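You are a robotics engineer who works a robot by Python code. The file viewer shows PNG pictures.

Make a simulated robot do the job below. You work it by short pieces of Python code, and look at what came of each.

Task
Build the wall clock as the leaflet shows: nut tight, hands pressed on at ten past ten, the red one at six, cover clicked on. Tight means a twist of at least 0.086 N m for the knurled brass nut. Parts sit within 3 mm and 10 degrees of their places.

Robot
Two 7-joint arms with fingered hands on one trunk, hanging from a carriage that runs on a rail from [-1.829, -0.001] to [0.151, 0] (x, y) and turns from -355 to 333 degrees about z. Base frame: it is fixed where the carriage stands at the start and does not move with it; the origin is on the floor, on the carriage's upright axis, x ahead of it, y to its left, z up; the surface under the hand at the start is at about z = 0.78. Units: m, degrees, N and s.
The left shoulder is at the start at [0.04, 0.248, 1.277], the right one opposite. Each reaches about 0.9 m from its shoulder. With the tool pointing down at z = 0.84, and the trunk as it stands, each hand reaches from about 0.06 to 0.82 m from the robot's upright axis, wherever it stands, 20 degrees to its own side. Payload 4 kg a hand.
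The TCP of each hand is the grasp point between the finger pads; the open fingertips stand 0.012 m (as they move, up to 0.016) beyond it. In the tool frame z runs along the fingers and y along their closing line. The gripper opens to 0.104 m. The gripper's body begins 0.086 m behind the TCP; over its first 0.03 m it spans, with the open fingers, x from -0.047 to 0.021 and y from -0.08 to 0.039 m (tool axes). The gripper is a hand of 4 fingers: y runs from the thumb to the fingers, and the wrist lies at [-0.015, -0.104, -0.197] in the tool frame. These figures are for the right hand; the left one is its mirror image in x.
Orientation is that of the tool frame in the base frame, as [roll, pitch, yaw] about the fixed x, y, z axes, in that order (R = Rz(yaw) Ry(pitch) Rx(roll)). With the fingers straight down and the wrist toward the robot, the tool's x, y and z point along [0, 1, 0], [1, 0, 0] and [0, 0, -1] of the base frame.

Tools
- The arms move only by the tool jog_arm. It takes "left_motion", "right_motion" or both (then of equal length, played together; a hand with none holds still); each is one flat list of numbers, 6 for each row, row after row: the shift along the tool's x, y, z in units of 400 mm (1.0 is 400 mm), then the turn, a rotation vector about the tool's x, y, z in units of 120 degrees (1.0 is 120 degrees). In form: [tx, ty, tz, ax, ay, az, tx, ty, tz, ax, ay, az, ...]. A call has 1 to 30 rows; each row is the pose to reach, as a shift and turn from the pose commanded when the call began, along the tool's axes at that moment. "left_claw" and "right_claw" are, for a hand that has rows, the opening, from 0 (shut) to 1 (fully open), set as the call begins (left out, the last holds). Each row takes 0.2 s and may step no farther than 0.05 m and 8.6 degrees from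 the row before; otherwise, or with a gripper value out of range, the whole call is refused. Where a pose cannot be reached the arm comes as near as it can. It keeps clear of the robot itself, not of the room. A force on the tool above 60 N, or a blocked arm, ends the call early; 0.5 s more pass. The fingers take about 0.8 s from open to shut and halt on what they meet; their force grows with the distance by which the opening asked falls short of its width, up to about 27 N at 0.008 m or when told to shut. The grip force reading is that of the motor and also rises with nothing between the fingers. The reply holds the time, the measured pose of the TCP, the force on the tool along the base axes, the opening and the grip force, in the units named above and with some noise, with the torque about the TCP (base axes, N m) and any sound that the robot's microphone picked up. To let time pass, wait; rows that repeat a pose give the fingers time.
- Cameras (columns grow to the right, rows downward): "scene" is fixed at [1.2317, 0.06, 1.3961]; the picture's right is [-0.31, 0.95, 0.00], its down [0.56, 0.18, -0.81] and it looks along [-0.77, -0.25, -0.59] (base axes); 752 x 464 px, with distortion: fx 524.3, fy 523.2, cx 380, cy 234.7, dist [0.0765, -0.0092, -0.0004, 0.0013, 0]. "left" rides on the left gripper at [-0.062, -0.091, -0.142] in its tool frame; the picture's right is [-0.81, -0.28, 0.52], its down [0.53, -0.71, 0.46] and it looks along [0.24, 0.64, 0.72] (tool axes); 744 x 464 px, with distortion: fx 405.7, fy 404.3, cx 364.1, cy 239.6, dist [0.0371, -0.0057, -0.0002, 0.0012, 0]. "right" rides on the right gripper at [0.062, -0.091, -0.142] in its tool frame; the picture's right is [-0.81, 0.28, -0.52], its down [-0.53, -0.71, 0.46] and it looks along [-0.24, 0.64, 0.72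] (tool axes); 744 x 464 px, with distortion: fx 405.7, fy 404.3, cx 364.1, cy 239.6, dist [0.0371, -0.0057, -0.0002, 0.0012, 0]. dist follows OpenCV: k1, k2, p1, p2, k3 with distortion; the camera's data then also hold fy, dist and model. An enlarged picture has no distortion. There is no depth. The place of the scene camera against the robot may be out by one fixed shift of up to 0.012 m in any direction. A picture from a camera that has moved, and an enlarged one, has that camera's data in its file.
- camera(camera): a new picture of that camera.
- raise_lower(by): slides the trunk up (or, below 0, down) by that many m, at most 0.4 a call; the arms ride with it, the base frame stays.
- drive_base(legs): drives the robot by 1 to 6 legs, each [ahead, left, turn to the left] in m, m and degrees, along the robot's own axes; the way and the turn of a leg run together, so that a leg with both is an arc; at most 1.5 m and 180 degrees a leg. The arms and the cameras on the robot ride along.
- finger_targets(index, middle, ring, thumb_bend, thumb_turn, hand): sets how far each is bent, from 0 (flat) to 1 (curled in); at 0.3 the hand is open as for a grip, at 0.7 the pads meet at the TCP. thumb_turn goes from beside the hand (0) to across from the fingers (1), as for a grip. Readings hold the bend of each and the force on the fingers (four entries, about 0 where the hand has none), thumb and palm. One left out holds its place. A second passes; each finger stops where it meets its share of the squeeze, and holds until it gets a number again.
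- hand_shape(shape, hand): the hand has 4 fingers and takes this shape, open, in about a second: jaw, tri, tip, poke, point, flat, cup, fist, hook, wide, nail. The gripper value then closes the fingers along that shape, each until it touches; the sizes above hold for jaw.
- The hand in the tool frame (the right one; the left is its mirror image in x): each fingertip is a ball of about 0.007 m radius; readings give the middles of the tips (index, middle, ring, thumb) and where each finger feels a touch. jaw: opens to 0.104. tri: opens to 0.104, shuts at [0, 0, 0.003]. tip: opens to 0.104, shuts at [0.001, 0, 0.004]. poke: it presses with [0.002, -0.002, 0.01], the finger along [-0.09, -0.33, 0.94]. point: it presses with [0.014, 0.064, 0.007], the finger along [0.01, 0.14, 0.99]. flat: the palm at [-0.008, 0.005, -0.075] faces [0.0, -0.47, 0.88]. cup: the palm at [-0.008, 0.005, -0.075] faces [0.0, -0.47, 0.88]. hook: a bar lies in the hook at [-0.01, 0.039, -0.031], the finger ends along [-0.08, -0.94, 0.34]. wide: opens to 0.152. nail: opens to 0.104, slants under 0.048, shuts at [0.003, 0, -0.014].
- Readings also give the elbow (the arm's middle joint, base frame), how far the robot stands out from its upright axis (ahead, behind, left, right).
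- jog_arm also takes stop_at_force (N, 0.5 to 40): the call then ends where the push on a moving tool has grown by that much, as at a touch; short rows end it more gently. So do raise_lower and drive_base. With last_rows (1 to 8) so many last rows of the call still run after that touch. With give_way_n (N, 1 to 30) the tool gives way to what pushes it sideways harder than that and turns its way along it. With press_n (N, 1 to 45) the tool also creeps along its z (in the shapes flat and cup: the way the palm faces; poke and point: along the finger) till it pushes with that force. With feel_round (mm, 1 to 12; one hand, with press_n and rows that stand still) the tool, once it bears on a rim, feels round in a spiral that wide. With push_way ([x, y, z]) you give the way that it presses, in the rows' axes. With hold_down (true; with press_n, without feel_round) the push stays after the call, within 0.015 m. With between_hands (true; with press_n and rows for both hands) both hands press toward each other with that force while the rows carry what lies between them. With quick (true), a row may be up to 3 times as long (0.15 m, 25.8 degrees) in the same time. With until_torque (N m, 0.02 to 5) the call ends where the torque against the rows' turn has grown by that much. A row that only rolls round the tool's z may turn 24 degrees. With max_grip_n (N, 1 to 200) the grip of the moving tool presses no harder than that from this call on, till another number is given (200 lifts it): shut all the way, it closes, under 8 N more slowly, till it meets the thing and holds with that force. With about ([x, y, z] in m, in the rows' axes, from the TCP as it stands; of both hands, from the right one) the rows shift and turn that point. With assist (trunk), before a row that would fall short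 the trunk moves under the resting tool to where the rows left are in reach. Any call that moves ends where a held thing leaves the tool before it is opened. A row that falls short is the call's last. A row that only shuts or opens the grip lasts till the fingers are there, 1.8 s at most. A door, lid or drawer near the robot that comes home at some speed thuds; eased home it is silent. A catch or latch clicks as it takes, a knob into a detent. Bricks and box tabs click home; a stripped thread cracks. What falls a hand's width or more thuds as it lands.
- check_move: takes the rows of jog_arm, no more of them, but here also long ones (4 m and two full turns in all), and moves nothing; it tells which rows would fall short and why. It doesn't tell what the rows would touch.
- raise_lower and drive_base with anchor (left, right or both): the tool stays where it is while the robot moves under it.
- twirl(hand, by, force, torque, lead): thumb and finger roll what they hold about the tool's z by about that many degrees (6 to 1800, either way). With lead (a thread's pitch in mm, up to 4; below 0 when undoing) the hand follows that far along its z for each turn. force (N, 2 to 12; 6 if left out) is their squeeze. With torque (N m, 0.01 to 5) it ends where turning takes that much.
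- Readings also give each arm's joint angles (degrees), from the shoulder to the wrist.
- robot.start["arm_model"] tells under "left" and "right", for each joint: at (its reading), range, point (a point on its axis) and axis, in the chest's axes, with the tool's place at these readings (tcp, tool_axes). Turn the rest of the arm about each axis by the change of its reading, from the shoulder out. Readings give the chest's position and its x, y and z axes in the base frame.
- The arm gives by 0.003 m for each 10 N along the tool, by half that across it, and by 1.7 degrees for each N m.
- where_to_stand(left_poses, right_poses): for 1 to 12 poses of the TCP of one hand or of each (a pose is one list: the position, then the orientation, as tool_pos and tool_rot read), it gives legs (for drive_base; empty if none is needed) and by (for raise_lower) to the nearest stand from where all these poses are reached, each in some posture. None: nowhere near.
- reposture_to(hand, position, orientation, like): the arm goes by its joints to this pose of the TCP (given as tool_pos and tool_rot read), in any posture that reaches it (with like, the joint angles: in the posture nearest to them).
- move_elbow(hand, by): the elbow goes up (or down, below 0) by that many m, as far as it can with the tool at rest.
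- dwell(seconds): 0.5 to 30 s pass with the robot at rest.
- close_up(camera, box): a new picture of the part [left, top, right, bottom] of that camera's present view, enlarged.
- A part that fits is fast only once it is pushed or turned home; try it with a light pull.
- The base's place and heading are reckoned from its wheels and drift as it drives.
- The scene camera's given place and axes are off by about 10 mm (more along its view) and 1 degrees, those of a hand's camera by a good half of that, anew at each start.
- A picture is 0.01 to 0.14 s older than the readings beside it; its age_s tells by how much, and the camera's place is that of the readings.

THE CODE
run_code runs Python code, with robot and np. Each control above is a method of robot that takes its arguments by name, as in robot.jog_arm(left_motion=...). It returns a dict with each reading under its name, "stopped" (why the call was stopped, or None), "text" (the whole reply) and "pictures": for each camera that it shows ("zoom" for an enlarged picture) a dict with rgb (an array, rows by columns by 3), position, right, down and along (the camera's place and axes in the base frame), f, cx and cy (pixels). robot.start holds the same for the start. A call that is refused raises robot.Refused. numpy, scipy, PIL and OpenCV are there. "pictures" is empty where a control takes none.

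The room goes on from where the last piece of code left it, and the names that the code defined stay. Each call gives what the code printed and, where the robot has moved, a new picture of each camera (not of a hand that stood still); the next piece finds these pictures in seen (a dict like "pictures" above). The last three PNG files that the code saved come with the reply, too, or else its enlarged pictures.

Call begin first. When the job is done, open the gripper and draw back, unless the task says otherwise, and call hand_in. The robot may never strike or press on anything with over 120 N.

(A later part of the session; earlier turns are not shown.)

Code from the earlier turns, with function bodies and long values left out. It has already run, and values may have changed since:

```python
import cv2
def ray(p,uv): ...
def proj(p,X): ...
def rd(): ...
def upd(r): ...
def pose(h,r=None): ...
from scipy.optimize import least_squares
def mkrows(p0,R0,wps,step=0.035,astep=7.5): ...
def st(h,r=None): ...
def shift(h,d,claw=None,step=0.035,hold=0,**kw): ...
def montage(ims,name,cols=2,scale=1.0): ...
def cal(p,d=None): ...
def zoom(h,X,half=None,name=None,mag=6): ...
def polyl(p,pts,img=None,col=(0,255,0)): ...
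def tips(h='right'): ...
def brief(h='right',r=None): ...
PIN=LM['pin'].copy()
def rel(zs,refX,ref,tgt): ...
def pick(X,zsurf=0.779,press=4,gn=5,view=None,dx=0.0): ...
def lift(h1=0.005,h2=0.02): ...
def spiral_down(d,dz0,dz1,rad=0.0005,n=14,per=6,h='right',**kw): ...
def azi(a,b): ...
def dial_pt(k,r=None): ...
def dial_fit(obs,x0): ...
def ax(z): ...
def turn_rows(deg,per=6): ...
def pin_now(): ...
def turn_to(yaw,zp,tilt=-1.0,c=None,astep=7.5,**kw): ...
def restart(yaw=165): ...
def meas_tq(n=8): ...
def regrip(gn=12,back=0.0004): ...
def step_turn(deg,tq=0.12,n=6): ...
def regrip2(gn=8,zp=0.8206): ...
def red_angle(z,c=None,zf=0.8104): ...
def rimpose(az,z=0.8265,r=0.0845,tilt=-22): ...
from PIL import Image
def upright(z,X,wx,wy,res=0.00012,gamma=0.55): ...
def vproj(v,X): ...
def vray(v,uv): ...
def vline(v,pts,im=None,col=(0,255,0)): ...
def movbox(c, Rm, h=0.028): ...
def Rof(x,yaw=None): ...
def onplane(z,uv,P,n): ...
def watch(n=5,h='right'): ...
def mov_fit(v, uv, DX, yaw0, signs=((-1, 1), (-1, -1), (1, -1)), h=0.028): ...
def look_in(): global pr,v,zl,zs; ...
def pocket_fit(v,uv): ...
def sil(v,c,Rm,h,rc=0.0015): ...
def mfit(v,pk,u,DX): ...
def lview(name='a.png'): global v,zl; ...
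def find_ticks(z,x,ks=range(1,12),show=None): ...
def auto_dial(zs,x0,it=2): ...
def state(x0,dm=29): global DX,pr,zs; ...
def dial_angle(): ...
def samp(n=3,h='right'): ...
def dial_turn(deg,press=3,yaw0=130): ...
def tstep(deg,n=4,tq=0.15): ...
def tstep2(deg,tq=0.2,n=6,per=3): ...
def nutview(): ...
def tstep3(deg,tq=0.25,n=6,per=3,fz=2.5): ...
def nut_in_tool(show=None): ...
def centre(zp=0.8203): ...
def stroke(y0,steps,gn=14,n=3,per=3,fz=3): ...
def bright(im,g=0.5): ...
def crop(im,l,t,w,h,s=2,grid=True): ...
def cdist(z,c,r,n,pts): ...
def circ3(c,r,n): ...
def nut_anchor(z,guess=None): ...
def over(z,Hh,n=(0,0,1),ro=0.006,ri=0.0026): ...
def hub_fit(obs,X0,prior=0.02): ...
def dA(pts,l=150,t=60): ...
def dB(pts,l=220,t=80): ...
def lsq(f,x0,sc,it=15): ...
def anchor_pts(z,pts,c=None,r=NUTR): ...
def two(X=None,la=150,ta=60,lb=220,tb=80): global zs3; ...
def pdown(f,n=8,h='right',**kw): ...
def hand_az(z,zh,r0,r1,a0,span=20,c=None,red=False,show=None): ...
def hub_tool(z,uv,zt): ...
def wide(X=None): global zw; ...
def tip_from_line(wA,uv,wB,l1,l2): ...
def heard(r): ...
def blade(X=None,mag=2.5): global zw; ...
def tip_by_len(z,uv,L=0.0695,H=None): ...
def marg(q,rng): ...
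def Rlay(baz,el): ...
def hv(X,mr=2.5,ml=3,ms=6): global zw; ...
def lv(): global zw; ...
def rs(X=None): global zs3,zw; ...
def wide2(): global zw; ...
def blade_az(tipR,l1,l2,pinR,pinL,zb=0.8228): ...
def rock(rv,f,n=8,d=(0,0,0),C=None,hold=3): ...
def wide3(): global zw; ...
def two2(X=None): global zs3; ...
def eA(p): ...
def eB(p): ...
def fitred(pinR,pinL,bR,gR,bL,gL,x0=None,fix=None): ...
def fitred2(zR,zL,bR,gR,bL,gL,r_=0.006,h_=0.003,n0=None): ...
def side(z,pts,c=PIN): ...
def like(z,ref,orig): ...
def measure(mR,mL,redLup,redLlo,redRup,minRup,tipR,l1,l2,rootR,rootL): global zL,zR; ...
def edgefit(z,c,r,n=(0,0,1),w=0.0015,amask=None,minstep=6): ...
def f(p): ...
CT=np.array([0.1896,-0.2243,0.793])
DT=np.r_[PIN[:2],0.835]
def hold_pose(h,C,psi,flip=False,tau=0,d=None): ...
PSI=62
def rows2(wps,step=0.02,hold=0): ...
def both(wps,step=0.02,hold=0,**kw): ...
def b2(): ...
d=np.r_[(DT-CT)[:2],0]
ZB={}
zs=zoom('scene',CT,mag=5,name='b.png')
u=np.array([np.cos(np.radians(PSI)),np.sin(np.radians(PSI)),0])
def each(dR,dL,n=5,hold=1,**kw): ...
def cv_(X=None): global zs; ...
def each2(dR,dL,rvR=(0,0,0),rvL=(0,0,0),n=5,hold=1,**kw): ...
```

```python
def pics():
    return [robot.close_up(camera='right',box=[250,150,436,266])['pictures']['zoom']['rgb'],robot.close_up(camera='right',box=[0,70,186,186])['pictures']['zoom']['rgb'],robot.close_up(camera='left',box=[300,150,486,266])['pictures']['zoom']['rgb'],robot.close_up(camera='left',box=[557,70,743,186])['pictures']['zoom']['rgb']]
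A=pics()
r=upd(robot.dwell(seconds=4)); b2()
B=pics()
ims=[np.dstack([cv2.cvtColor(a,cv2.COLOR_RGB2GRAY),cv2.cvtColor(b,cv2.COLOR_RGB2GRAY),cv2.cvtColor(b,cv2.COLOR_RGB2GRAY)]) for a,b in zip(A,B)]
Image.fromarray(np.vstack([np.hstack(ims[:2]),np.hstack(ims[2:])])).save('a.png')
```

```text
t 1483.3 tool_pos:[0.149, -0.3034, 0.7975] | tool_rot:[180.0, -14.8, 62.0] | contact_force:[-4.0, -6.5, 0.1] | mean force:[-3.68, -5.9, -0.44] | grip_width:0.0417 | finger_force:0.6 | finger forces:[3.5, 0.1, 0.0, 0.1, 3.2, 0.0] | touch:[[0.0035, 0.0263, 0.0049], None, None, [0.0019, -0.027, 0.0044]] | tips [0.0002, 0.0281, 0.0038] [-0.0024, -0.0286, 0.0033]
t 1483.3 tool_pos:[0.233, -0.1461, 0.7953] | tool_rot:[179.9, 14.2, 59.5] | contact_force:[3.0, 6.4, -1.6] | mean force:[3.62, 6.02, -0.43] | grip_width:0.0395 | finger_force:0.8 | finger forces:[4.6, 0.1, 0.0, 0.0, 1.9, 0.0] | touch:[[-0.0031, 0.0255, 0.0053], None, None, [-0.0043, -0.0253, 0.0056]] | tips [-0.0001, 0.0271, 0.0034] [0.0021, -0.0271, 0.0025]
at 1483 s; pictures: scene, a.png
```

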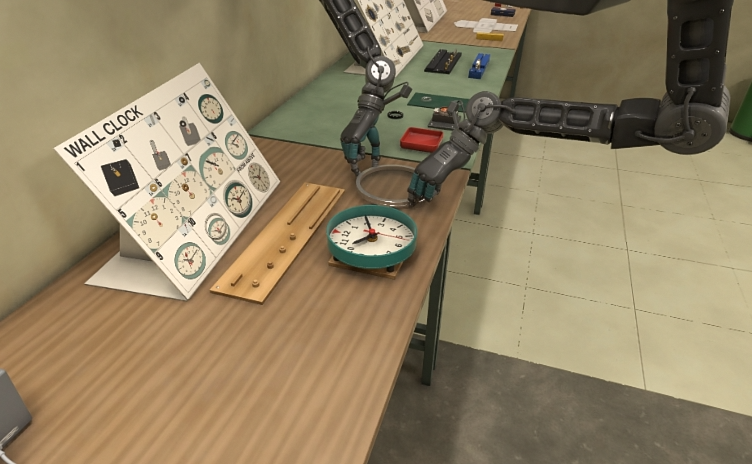

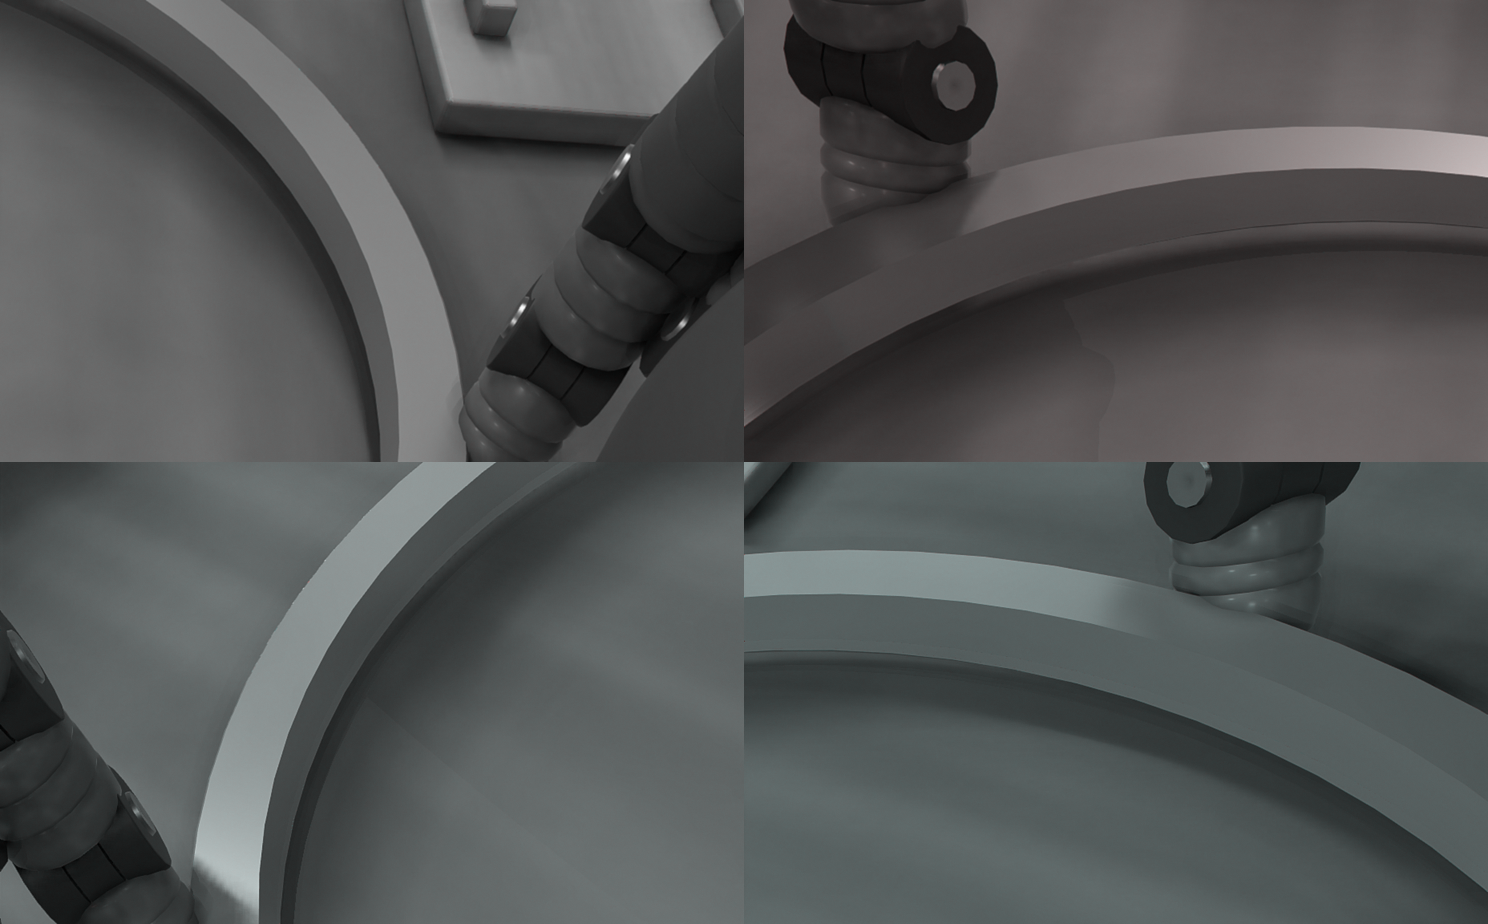

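```python
r=each((0.02,0.002,0.07),(0.02,0.002,0.07),n=16,hold=2,between_hands=True,press_n=7); b2(); st('right'); st('left')
cv_()
```

```text
t 1487.1 tool_pos:[0.1688, -0.3024, 0.8681] | tool_rot:[179.9, -14.7, 61.9] | contact_force:[-3.0, -6.2, -0.1] | mean force:[-3.93, -6.38, -0.18] | grip_width:0.0421 | finger_force:0.9 | finger forces:[3.7, 0.1, 0.0, 0.0, 3.1, 0.0] | touch:[[0.0048, 0.0262, 0.0049], None, None, [0.0028, -0.0263, 0.0036]] | tips [0.0002, 0.0281, 0.0038] [-0.0024, -0.0286, 0.0033]
t 1487.1 tool_pos:[0.2529, -0.1442, 0.867] | tool_rot:[179.9, 14.2, 59.5] | contact_force:[3.2, 5.6, -0.8] | mean force:[3.9, 6.78, -0.06] | grip_width:0.0399 | finger_force:0.5 | finger forces:[4.6, 0.0, 0.0, 0.1, 2.1, 0.1] | touch:[[-0.0042, 0.0259, 0.0047], None, None, [-0.0044, -0.0262, 0.0056]] | tips [-0.0001, 0.0271, 0.0034] [0.0021, -0.0281, 0.0032]
right t 1487.1 pos [0.1688, -0.3024, 0.8681] rot [179.9, -14.7, 61.9] F [-3.93, -6.38, -0.18] w 0.0421 gf 0.9 ff [3.7, 0.1, 0.0, 0.0, 3.1, 0.0] q [23.7, 87.0, -109.1, 137.6, -47.2, -46.9, 127.1]
left t 1487.1 pos [0.2529, -0.1442, 0.867] rot [179.9, 14.2, 59.5] F [3.9, 6.78, -0.06] w 0.0399 gf 0.5 ff [4.6, 0.0, 0.0, 0.1, 2.1, 0.1] q [-22.9, 17.4, -67.9, 120.3, -45.1, -69.5, 74.8]
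at 1487 s; pictures: scene, right, left, b.png, a.png
```

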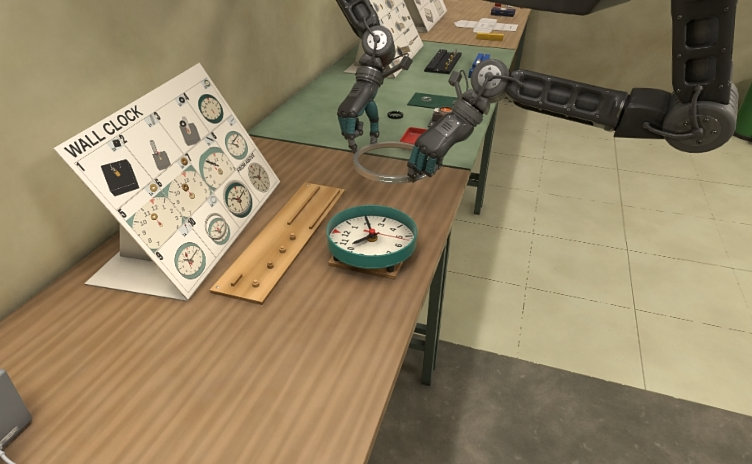

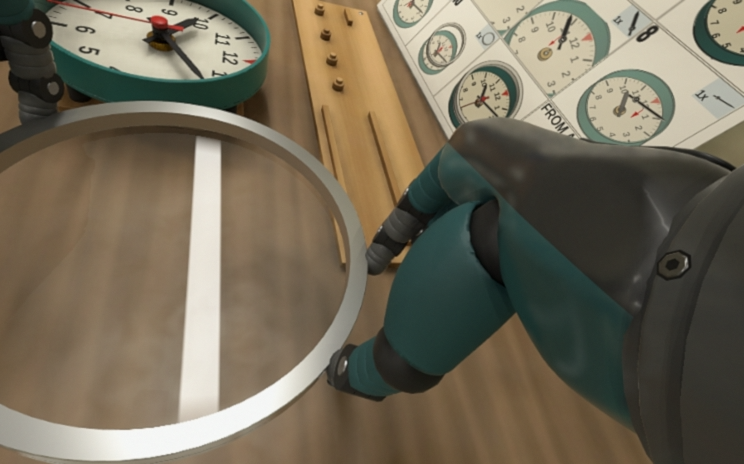

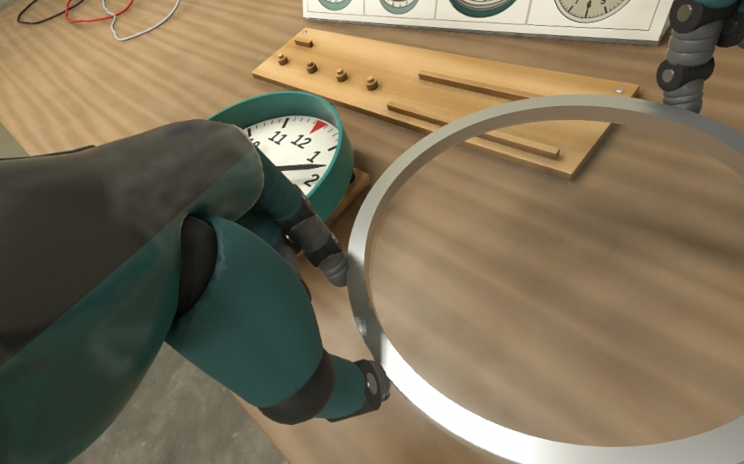

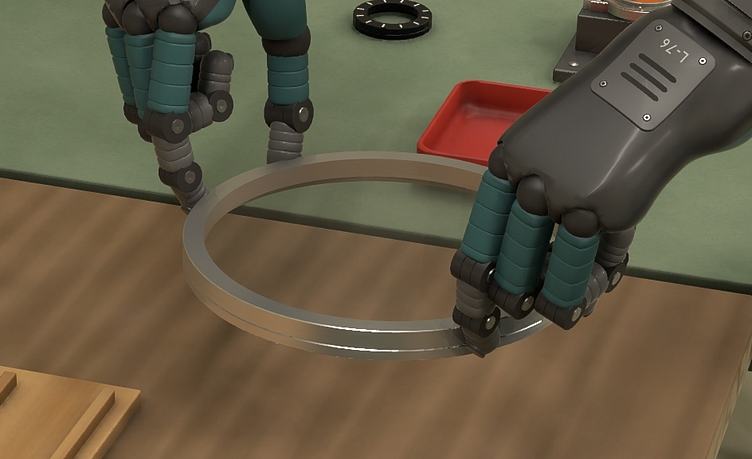

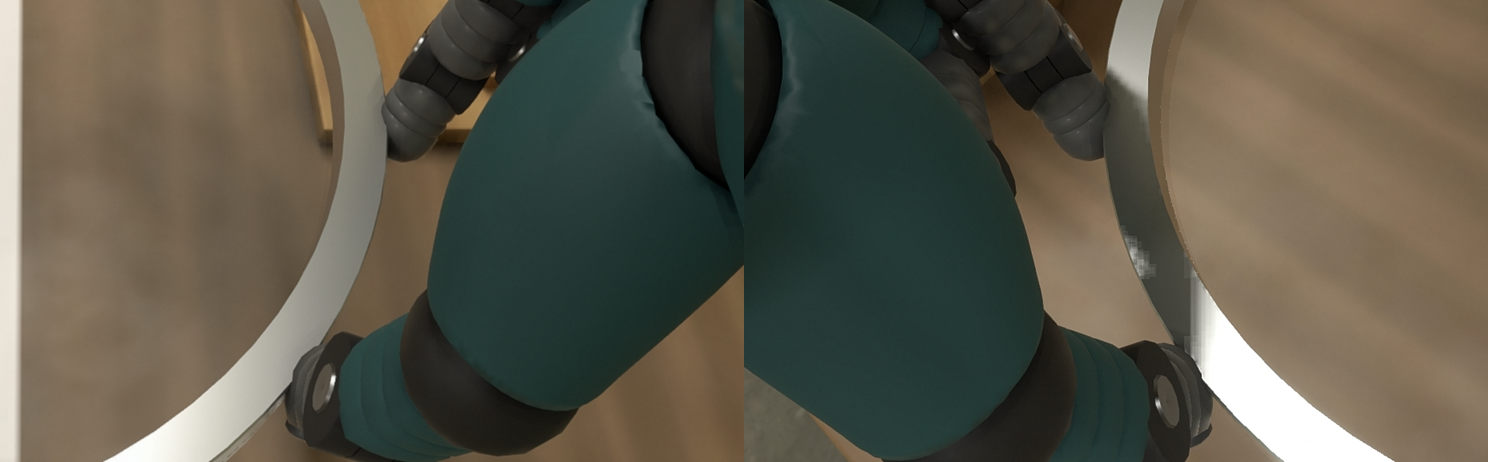

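```python
mid=(pose('right')[0]+pose('left')[0])/2; d=np.r_[(PIN-mid)[:2],0]; print(d)
print(robot.check_move(**rows2([d],0.03))['text'])
r=each(d*0.5,d*0.5,n=18,hold=1,between_hands=True,press_n=7); b2()
if not r['stopped'] and min(rd()['right_finger forces'][0],rd()['right_finger forces'][4],rd()['left_finger forces'][0],rd()['left_finger forces'][4])>0.8:
    mid=(pose('right')[0]+pose('left')[0])/2; d=np.r_[(PIN-mid)[:2],0]
    r=each(d,d,n=18,hold=2,between_hands=True,press_n=7); b2()
st('right'); st('left'); cv_()
```

```text
[0.2313 0.0283 0.    ]
every row is in reach
left fingertips at the last pose, as now bent (base frame): [[0.505, -0.133, 0.862], [0.49, -0.099, 0.911], [0.496, -0.082, 0.914], [0.459, -0.103, 0.863]]
right fingertips at the last pose, as now bent (base frame): [[0.427, -0.282, 0.865], [0.388, -0.287, 0.913], [0.377, -0.301, 0.916], [0.375, -0.259, 0.865]]
t 1491.2 tool_pos:[0.2834, -0.288, 0.8667] | tool_rot:[-179.9, -14.7, 61.9] | contact_force:[-3.4, -5.2, -0.9] | grip_width:0.0422 | finger_force:0.6 | finger forces:[3.4, 0.1, 0.0, 0.0, 2.9, 0.0] | touch:[[0.004, 0.0262, 0.005], None, None, [0.0019, -0.0269, 0.0042]] | tips [0.0002, 0.0281, 0.0038] [-0.003, -0.0302, 0.003]
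t 1491.2 tool_pos:[0.3687, -0.1308, 0.8647] | tool_rot:[179.9, 14.2, 59.5] | contact_force:[3.5, 5.5, 0.4] | grip_width:0.04 | finger_force:0.3 | finger forces:[4.1, 0.0, 0.0, 0.0, 2.1, 0.1] | touch:[[-0.0042, 0.0251, 0.0056], None, None, [-0.0043, -0.0275, 0.0049]] | tips [-0.0001, 0.0271, 0.0034] [0.0021, -0.0281, 0.0032]
t 1495.4 tool_pos:[0.4004, -0.2721, 0.8685] | tool_rot:[-179.8, -14.8, 62.0] | contact_force:[-3.5, -6.0, 0.1] | mean force:[-3.23, -5.66, -0.5] | grip_width:0.0422 | finger_force:1.0 | finger forces:[3.8, 0.1, 0.0, 0.0, 3.6, 0.1] | touch:[[0.0046, 0.0271, 0.005], None, None, [0.0016, -0.0271, 0.0042]] | tips [-0.0005, 0.0289, 0.0037] [-0.003, -0.0302, 0.003]
t 1495.4 tool_pos:[0.485, -0.1159, 0.8653] | tool_rot:[180.0, 14.2, 59.5] | contact_force:[2.9, 5.7, -0.1] | mean force:[3.25, 6.19, -0.59] | grip_width:0.0406 | finger_force:1.0 | finger forces:[4.3, 0.0, 0.0, 0.0, 2.4, 0.0] | touch:[[-0.0041, 0.0257, 0.0045], None, None, [-0.0052, -0.0272, 0.0052]] | tips [0.0007, 0.0282, 0.0042] [0.0021, -0.0281, 0.0032]
right t 1495.4 pos [0.4004, -0.2721, 0.8685] rot [-179.8, -14.8, 62.0] F [-3.23, -5.66, -0.5] w 0.0422 gf 1.0 ff [3.8, 0.1, 0.0, 0.0, 3.6, 0.1] q [39.3, 55.4, -93.6, 124.9, -2.0, -56.8, 100.5]
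left t 1495.4 pos [0.485, -0.1159, 0.8653] rot [180.0, 14.2, 59.5] F [3.25, 6.19, -0.59] w 0.0406 gf 1.0 ff [4.3, 0.0, 0.0, 0.0, 2.4, 0.0] q [-7.8, 32.0, -44.4, 122.6, -7.0, -61.2, 61.2]
at 1495 s; pictures: scene, right, left, b.png, a.png
```

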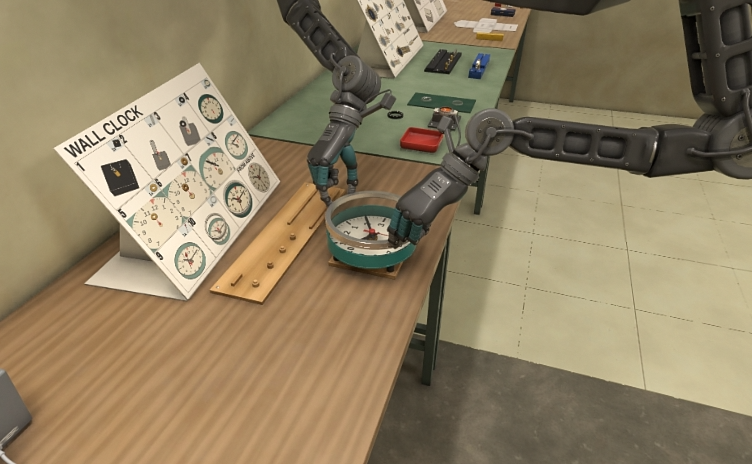

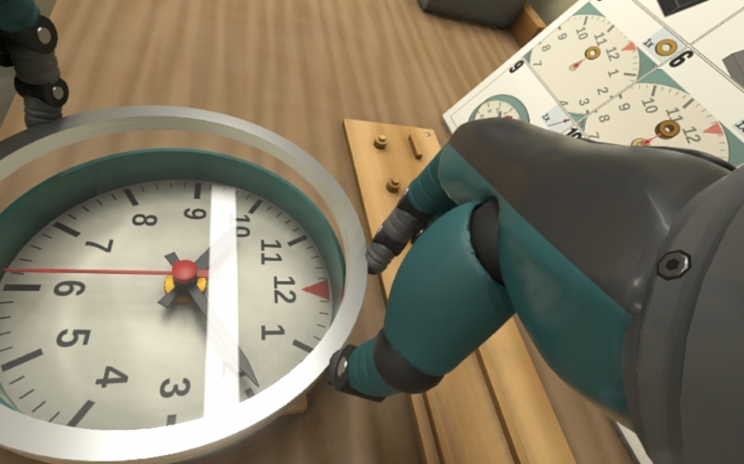

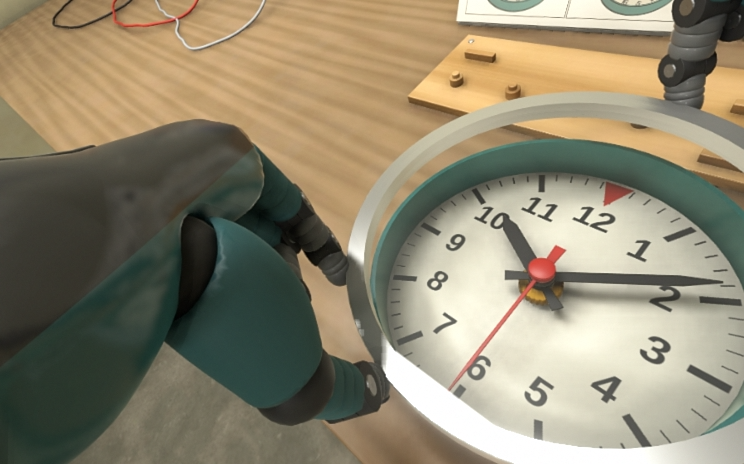

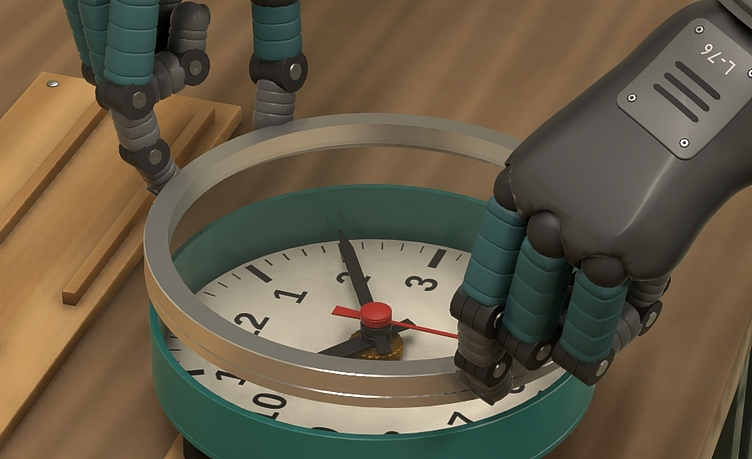

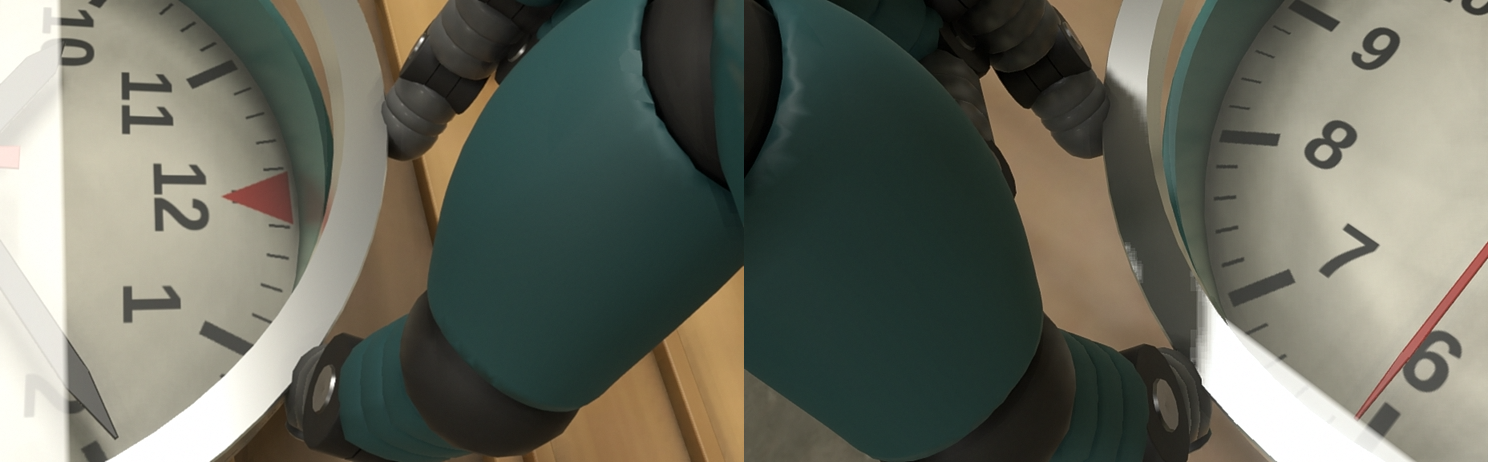

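```python
r=each((0,0,-0.013),(0,0,-0.012),n=8,hold=2,between_hands=True,press_n=7); b2()
def box(h,b):
    p=robot.close_up(camera=h,box=b)['pictures']['zoom']; p['hand']=h; p['tp'],p['tR']=pose(h); return cal(p)
def cover_pics():
    global cR,cL,cS,cR2,cL2
    cR=box('right',[0,90,400,339]); cR2=box('right',[0,214,400,463]); cL=box('left',[330,80,743,337]); cL2=box('left',[330,206,743,463]); cS=zoom('scene',PIN+[0,0,0.005],mag=5.5)
cover_pics()
Image.fromarray(np.vstack([np.hstack([cR['rgb'][:460,:744],cL['rgb'][:460,:744]]),np.hstack([cR2['rgb'][:460,:744],cL2['rgb'][:460,:744]])])).save('a.png'); Image.fromarray(cS['rgb']).save('b.png')
print([z['rgb'].shape for z in (cR,cR2,cL,cL2,cS)])
```

```text
t 1497.6 tool_pos:[0.4012, -0.2728, 0.855] | tool_rot:[179.9, -14.7, 61.9] | contact_force:[-3.7, -6.0, -0.2] | mean force:[-3.57, -5.89, -0.28] | grip_width:0.0423 | finger_force:0.8 | finger forces:[3.8, 0.0, 0.1, 0.0, 3.7, 0.0] | touch:[[0.0038, 0.027, 0.0047], None, None, [0.0023, -0.0274, 0.0043]] | tips [-0.0005, 0.0289, 0.0037] [-0.003, -0.0302, 0.003]
t 1497.6 tool_pos:[0.4831, -0.1168, 0.8527] | tool_rot:[180.0, 14.2, 59.6] | contact_force:[3.3, 5.5, -0.2] | mean force:[3.72, 5.74, -0.27] | grip_width:0.0406 | finger_force:1.3 | finger forces:[4.3, 0.0, 0.0, 0.0, 2.6, 0.1] | touch:[[-0.004, 0.0253, 0.005], None, None, [-0.0034, -0.0267, 0.0054]] | tips [0.0007, 0.0282, 0.0042] [0.0028, -0.0278, 0.0028]
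[(462, 744, 3), (462, 744, 3), (462, 744, 3), (462, 744, 3), (459, 752, 3)]
at 1498 s; pictures: scene, right, left, a.png, b.png
```

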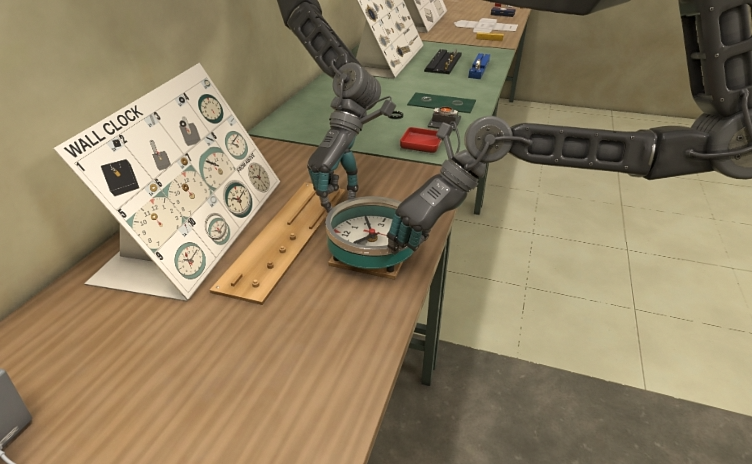

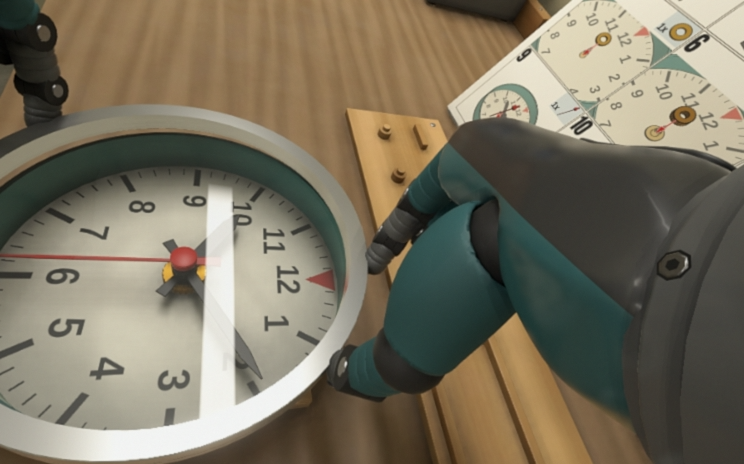

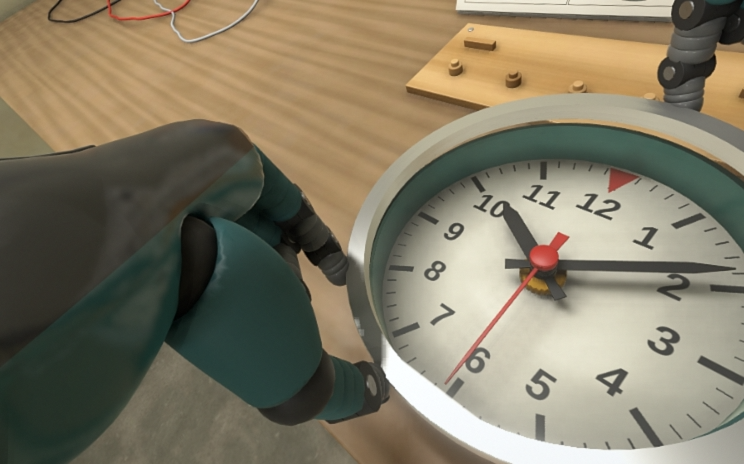

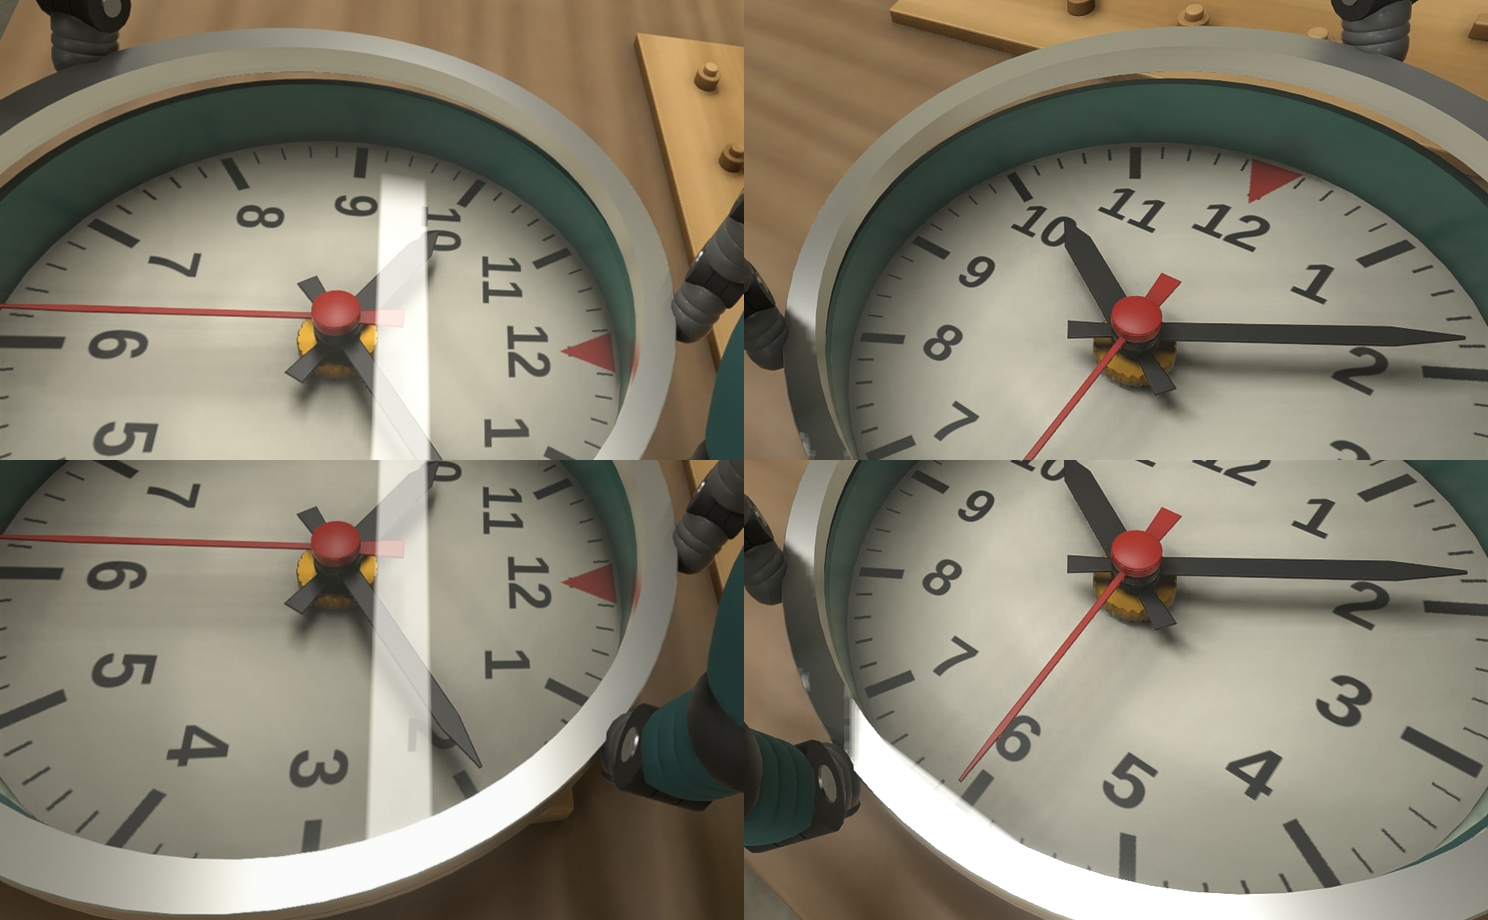

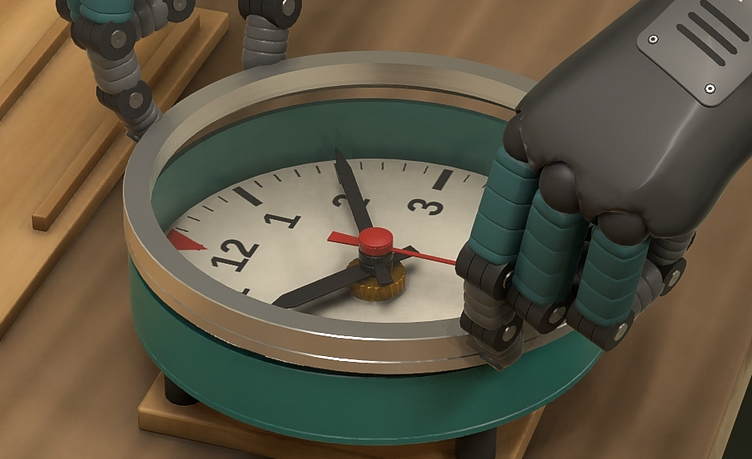

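```python
A12=-92.5
def mk(k,r=0.0663): a=np.radians(A12-30*k); return np.array([PIN[0]+r*np.cos(a),PIN[1]+r*np.sin(a),0.8104])
CAP=np.r_[PIN[:2],0.8315]
def sh(z,d): q=dict(z); q['position']=z['position']+np.array(d); return q
def anch(obs,depth=True):
    def f(d): return np.concatenate([proj(sh(z,d),X)-uv for z,X,uv in obs]+[np.array(d)*(50 if depth else 500)])
    x,res=lsq(f,[0,0,0],[0.001]*3); print('cam shift',np.round(x*1000,2),'rms',res.std().round(2)); return x
oR=[(cR,mk(6),(65,343)),(cR,mk(7),(136,242)),(cR,mk(8),(243,188)),(cR,mk(9),(360,177)),(cR,mk(10),(462,202)),(cR,mk(11),(536,263)),(cR,CAP,(336,310)),
    (cR2,mk(1),(548,224)),(cR2,mk(3),(313,360)),(cR2,mk(4),(160,334)),(cR2,mk(5),(65,235))]
oL=[(cL,mk(8),(905-744,339)),(cL,mk(9),(947-744,254)),(cL,mk(10),(1028-744,197)),(cL,mk(11),(1136-744,178)),(cL,mk(1),(1360-744,263)),(cL,mk(2),(1422-744,372)),(cL,CAP,(1137-744,316)),
    (cL2,mk(3),(1405-744,274)),(cL2,mk(4),(1291-744,362)),(cL2,mk(5),(1127-744,374)),(cL2,mk(6),(986-744,315)),(cL2,mk(7),(912-744,218))]
oS=[(cS,mk(1),(257,204)),(cS,mk(3),(438,189)),(cS,CAP,(376,237))]
dR_=anch(oR); dL_=anch(oL); dS_=anch(oS,False)
Z=[sh(cR,dR_),sh(cR2,dR_),sh(cL,dL_),sh(cL2,dL_),sh(cS,dS_)]
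PO=[[(300,28),(150,52),(480,58),(600,145),(675,330)],[(200,453),(450,412)],[(1200-744,27),(1000-744,62),(850-744,172),(786-744,320)],[],[(380,51),(123,190),(230,308),(380,340)]]
PI=[[(300,47),(480,82),(590,175)],[(230,399),(430,358),(560,268),(60,368)],[(1200-744,46),(1000-744,86)],[(1230-744,434),(1100-744,413),(1400-744,411)],[(380,63),(150,190),(380,323)]]
def fitring(Z,PO,PI,x0,free=True):
    def f(p):
        n=[p[3],p[4],1]; ro,ri=(p[5],p[6]) if free else (RO_,RI_)
        return np.concatenate([cdist(z,p[:3],ro,n,a) for z,a in zip(Z,PO) if len(a)]+[cdist(z,p[:3],ri,n,a) for z,a in zip(Z,PI) if len(a)])
    x,res=lsq(f,x0,[0.001]*3+[0.02]*2+[0.001]*2); print('centre-PIN mm',np.round((x[:3]-PIN)*1000,2),'z',x[2].round(4),'tilt deg',np.round(np.degrees(x[3:5]),2),'r',x[5:],'rms',res.std().round(2)); return x,res
x,res=fitring(Z,PO,PI,[PIN[0],PIN[1],0.855,0,0,0.0875,0.0797]); print(np.round(res,1))
def showring(Z,x):
    ims=[]
    for z in Z:
        im=z['rgb'].copy()
        for rr,col in ((x[5],(0,255,0)),(x[6],(255,255,0))): im=polyl(z,circ3(x[:3],rr,[x[3],x[4],1]),im,col)
        im=polyl(z,circ3(np.r_[PIN[:2],0.835],0.0845,[0,0,1]),im,(255,0,0))
        ims.append(im)
    Image.fromarray(np.vstack([np.hstack([ims[0][:460],ims[2][:460]]),np.hstack([ims[1][:460],ims[3][:460]])])).save('a.png'); Image.fromarray(ims[4]).save('b.png')
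showring(Z,x)
```

```text
cam shift [-0.95  0.87  0.26] rms 1.48
cam shift [2.23 1.26 1.19] rms 1.55
cam shift [-0.42  0.09 -0.17] rms 0.79
centre-PIN mm [-2.73  2.57 22.44] z 0.8516 tilt deg [-1.12  1.96] r [0.0892 0.0798] rms 3.08
[ 1.3 -5.2  6.6 -0.5 -1.1 -5.5  9.1 -3.4 -0.5 -1.3  1.7  0.9 -2.9  0.6
  1.   3.1  5.2 -3.1 -1.   0.5 -1.  -1.2  0.1 -1.5 -0.3 -1.1  2.5  2.
 -2.   1.3]
at 1498 s; pictures: a.png, b.png
```

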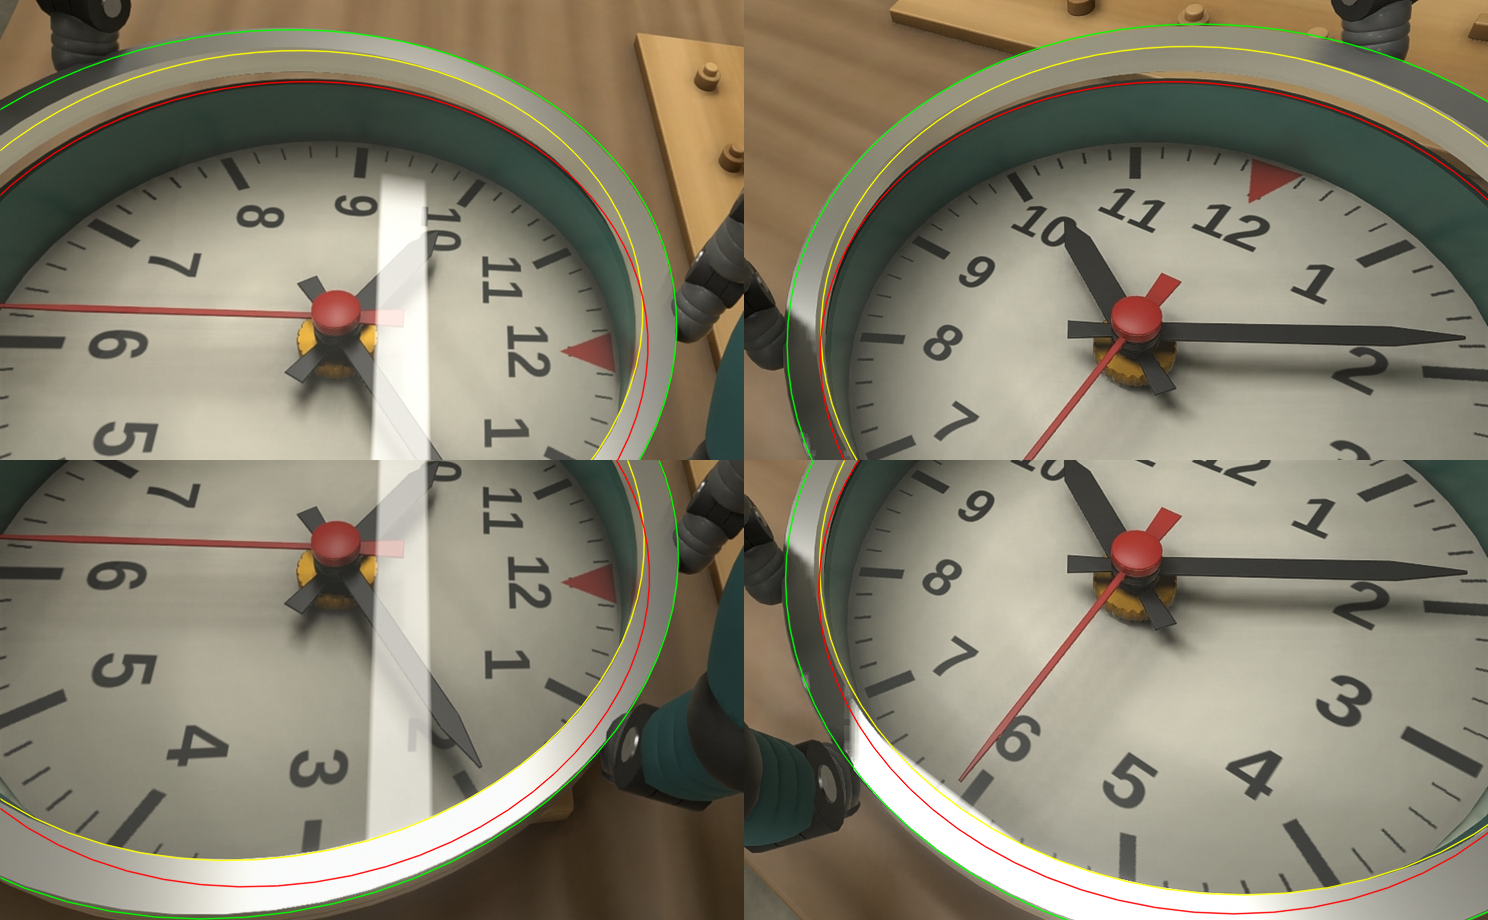

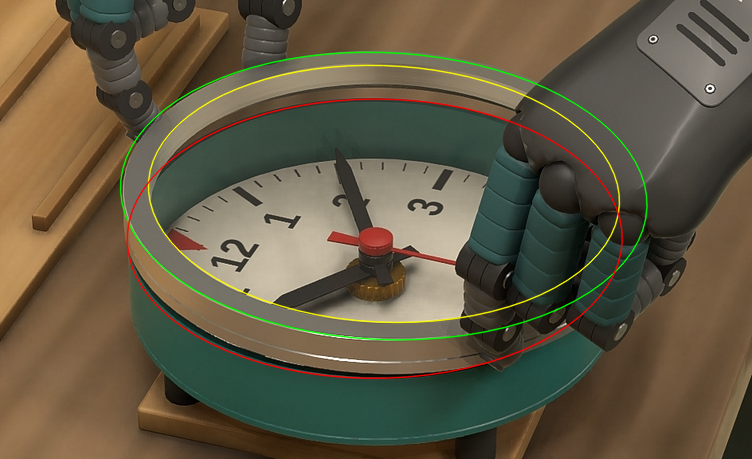

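```python
def rfit(Z,x,its=3,ws=(0.003,0.002,0.0012)):
    x=np.array(x,float)
    for w_ in ws:
        n=[x[3],x[4],1]
        PO=[edgefit(z,x[:3],x[5],n,w=w_) for z in Z]; PI=[edgefit(z,x[:3],x[6],n,w=w_) for z in Z]
        def dist(p):
            nn=np.array([p[3],p[4],1]); nn/=np.linalg.norm(nn); out=[]
            for P_,rr in ((OO,p[5]),(II,p[6])):
                o,d=P_; t=((p[:3]-o)@nn)/(d@nn); out.append(np.linalg.norm(o+d*t[:,None]-p[:3],axis=1)-rr)
            return np.concatenate(out)*1000
        def rays(PP):
            L=[ray(z,uv) for z,P_ in zip(Z,PP) for uv in P_]; return np.array([l[0] for l in L]),np.array([l[1] for l in L])
        OO=rays(PO); II=rays(PI)
        s=least_squares(dist,x,loss='cauchy',f_scale=0.3,x_scale=[0.001]*3+[0.02]*2+[0.001]*2); x=s.x; e=dist(x)
    print('centre-PIN mm',np.round((x[:2]-PIN[:2])*1000,2),'z',x[2].round(4),'tilt deg',np.round(np.degrees(x[3:5]),2),'r',x[5:],'inliers',(abs(e)<0.4).sum(),'/',len(e))
    return x
x0=x.copy(); x0[5]=0.088
xf=rfit(Z,x0)
showring(Z,xf)
```

```text
centre-PIN mm [-2.32  2.72] z 0.8525 tilt deg [-0.71  0.98] r [0.0891 0.0804] inliers 314 / 423
at 1498 s; pictures: a.png, b.png
```

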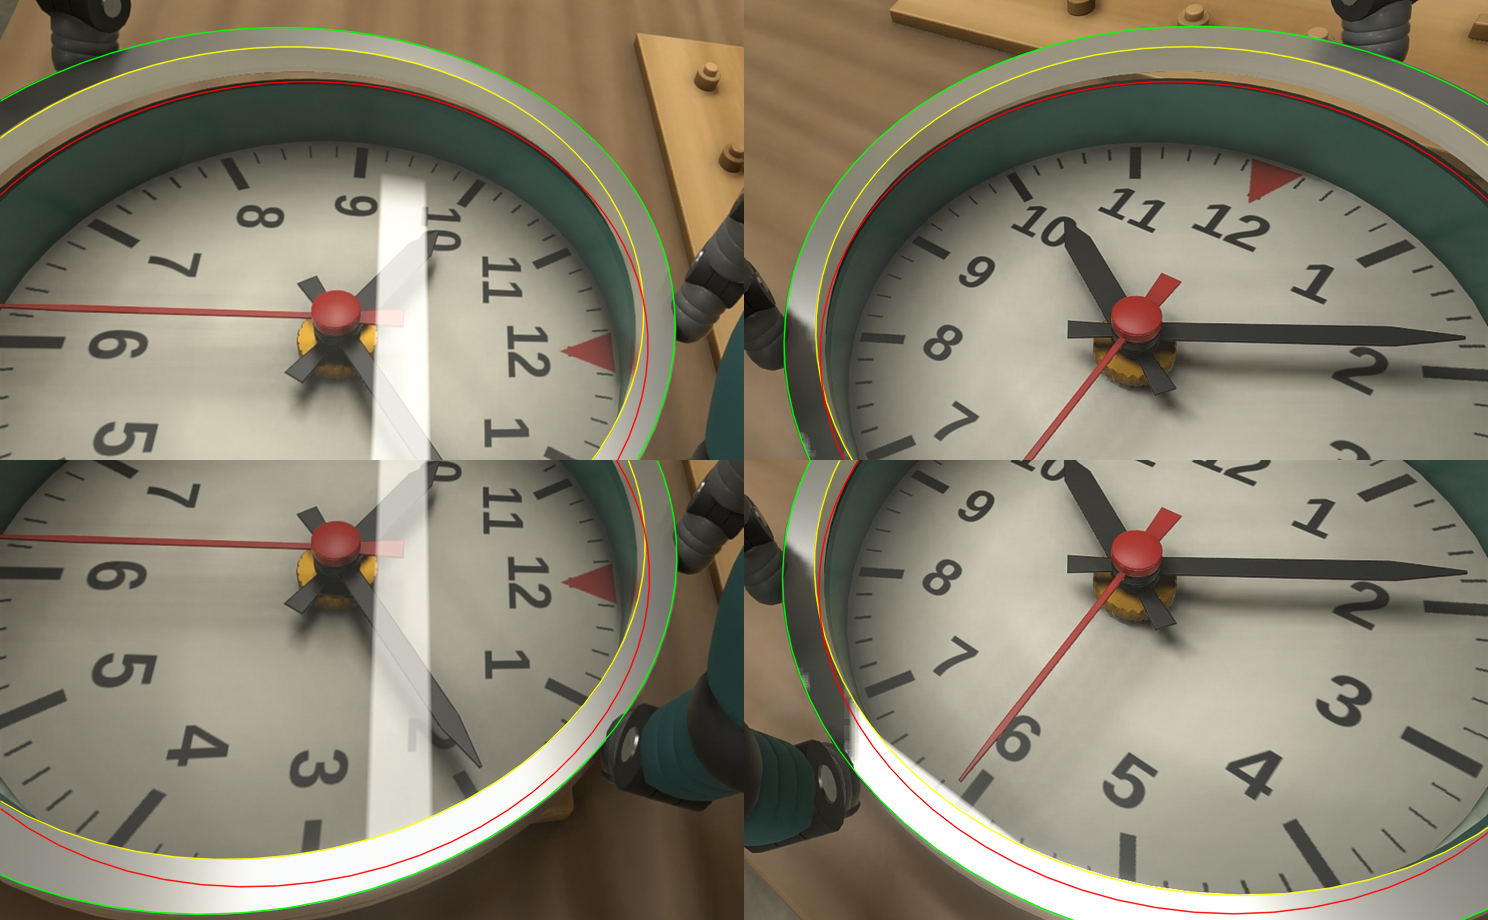

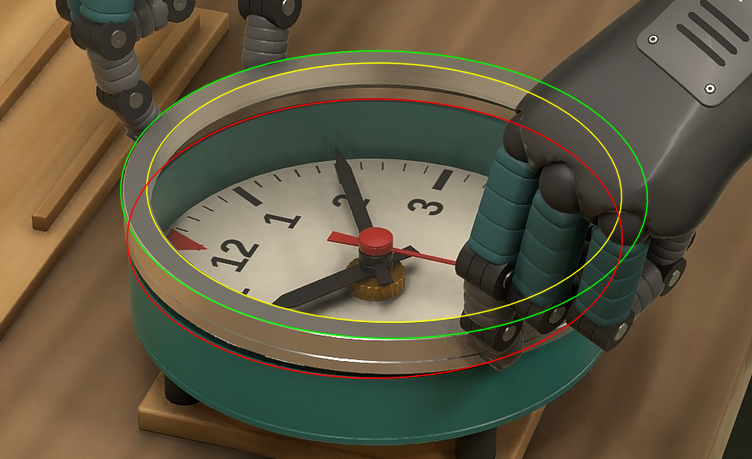

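```python
REF=dict(R=[(0 if z is cR else 1,z['rgb'].copy(),X,uv) for z,X,uv in oR],L=[(0 if z is cL else 1,z['rgb'].copy(),X,uv) for z,X,uv in oL],S=[(0,z['rgb'].copy(),X,uv) for z,X,uv in oS])
def track(zz,refs,d0):
    obs=[]
    for k,im,X,uv in refs:
        z=zz[k]; u0,v0=map(int,uv); h=16
        if u0<h or v0<h or u0+h>=im.shape[1] or v0+h>=im.shape[0]: continue
        T=im[v0-h:v0+h+1,u0-h:u0+h+1]; u,v=np.round(proj(sh(z,d0),X)).astype(int); w=h+14
        l,t=max(0,u-w),max(0,v-w); Wd=z['rgb'][t:v+w+1,l:u+w+1]
        if min(Wd.shape[:2])<=2*h+2: continue
        m=cv2.matchTemplate(Wd,T,cv2.TM_CCOEFF_NORMED); _,mx,_,loc=cv2.minMaxLoc(m)
        if mx>0.8: obs.append((z,X,(l+loc[0]+h,t+loc[1]+h)))
    return obs
def cover_measure(xg):
    global Z,dR_,dL_,dS_
    cover_pics()
    a=track([cR,cR2],REF['R'],dR_); b=track([cL,cL2],REF['L'],dL_); c_=track([cS],REF['S'],dS_); print(len(a),len(b),len(c_))
    dR_=anch(a); dL_=anch(b); dS_=anch(c_,False)
    Z=[sh(cR,dR_),sh(cR2,dR_),sh(cL,dL_),sh(cL2,dL_),sh(cS,dS_)]
    x=rfit(Z,xg,ws=(0.003,0.002,0.0015,0.0012)); showring(Z,x); return x
def carry(d,rv=(0,0,0),n=6,hold=2,f=7,**kw):
    pr,pl=pose('right')[0],pose('left')[0]; C=(pr+pl)/2; w=np.radians(rv)
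    return each2(np.array(d)+np.cross(w,pr-C),np.array(d)+np.cross(w,pl-C),rv,rv,n=n,hold=hold,between_hands=True,press_n=f,**kw)
r=carry((0.0023,-0.0027,0),(0.97,0.71,0)); b2()
xg=xf.copy(); xg[:2]=PIN[:2]; xg[3:5]=0
xf=cover_measure(xg)
```

```text
t 1499.4 tool_pos:[0.4025, -0.2743, 0.8531] | tool_rot:[-178.9, -15.1, 61.8] | contact_force:[-3.8, -6.6, -0.3] | mean force:[-3.33, -5.88, -0.62] | grip_width:0.0423 | finger_force:1.1 | finger forces:[3.6, 0.0, 0.0, 0.0, 3.7, 0.1] | touch:[[0.0039, 0.0271, 0.0051], None, None, [0.0027, -0.0271, 0.0037]] | tips [-0.0005, 0.0289, 0.0037] [-0.003, -0.0302, 0.003]
t 1499.4 tool_pos:[0.4882, -0.1186, 0.855] | tool_rot:[-179.0, 13.7, 59.9] | contact_force:[4.1, 6.9, -0.1] | mean force:[3.34, 5.78, -0.39] | grip_width:0.0408 | finger_force:0.1 | finger forces:[4.5, 0.0, 0.0, 0.1, 2.2, 0.0] | touch:[[-0.0041, 0.0258, 0.0049], None, None, [-0.0036, -0.0267, 0.005]] | tips [0.0007, 0.0282, 0.0042] [0.0028, -0.0278, 0.0028]
11 12 3
cam shift [ 0.53 -0.04  0.87] rms 1.56
cam shift [-0.8   0.94 -0.09] rms 1.5
cam shift [-0.42  0.09 -0.17] rms 0.79
centre-PIN mm [-0.1   0.58] z 0.8526 tilt deg [-0.22 -0.22] r [0.089  0.0803] inliers 299 / 426
at 1499 s; pictures: scene, a.png, b.png
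```

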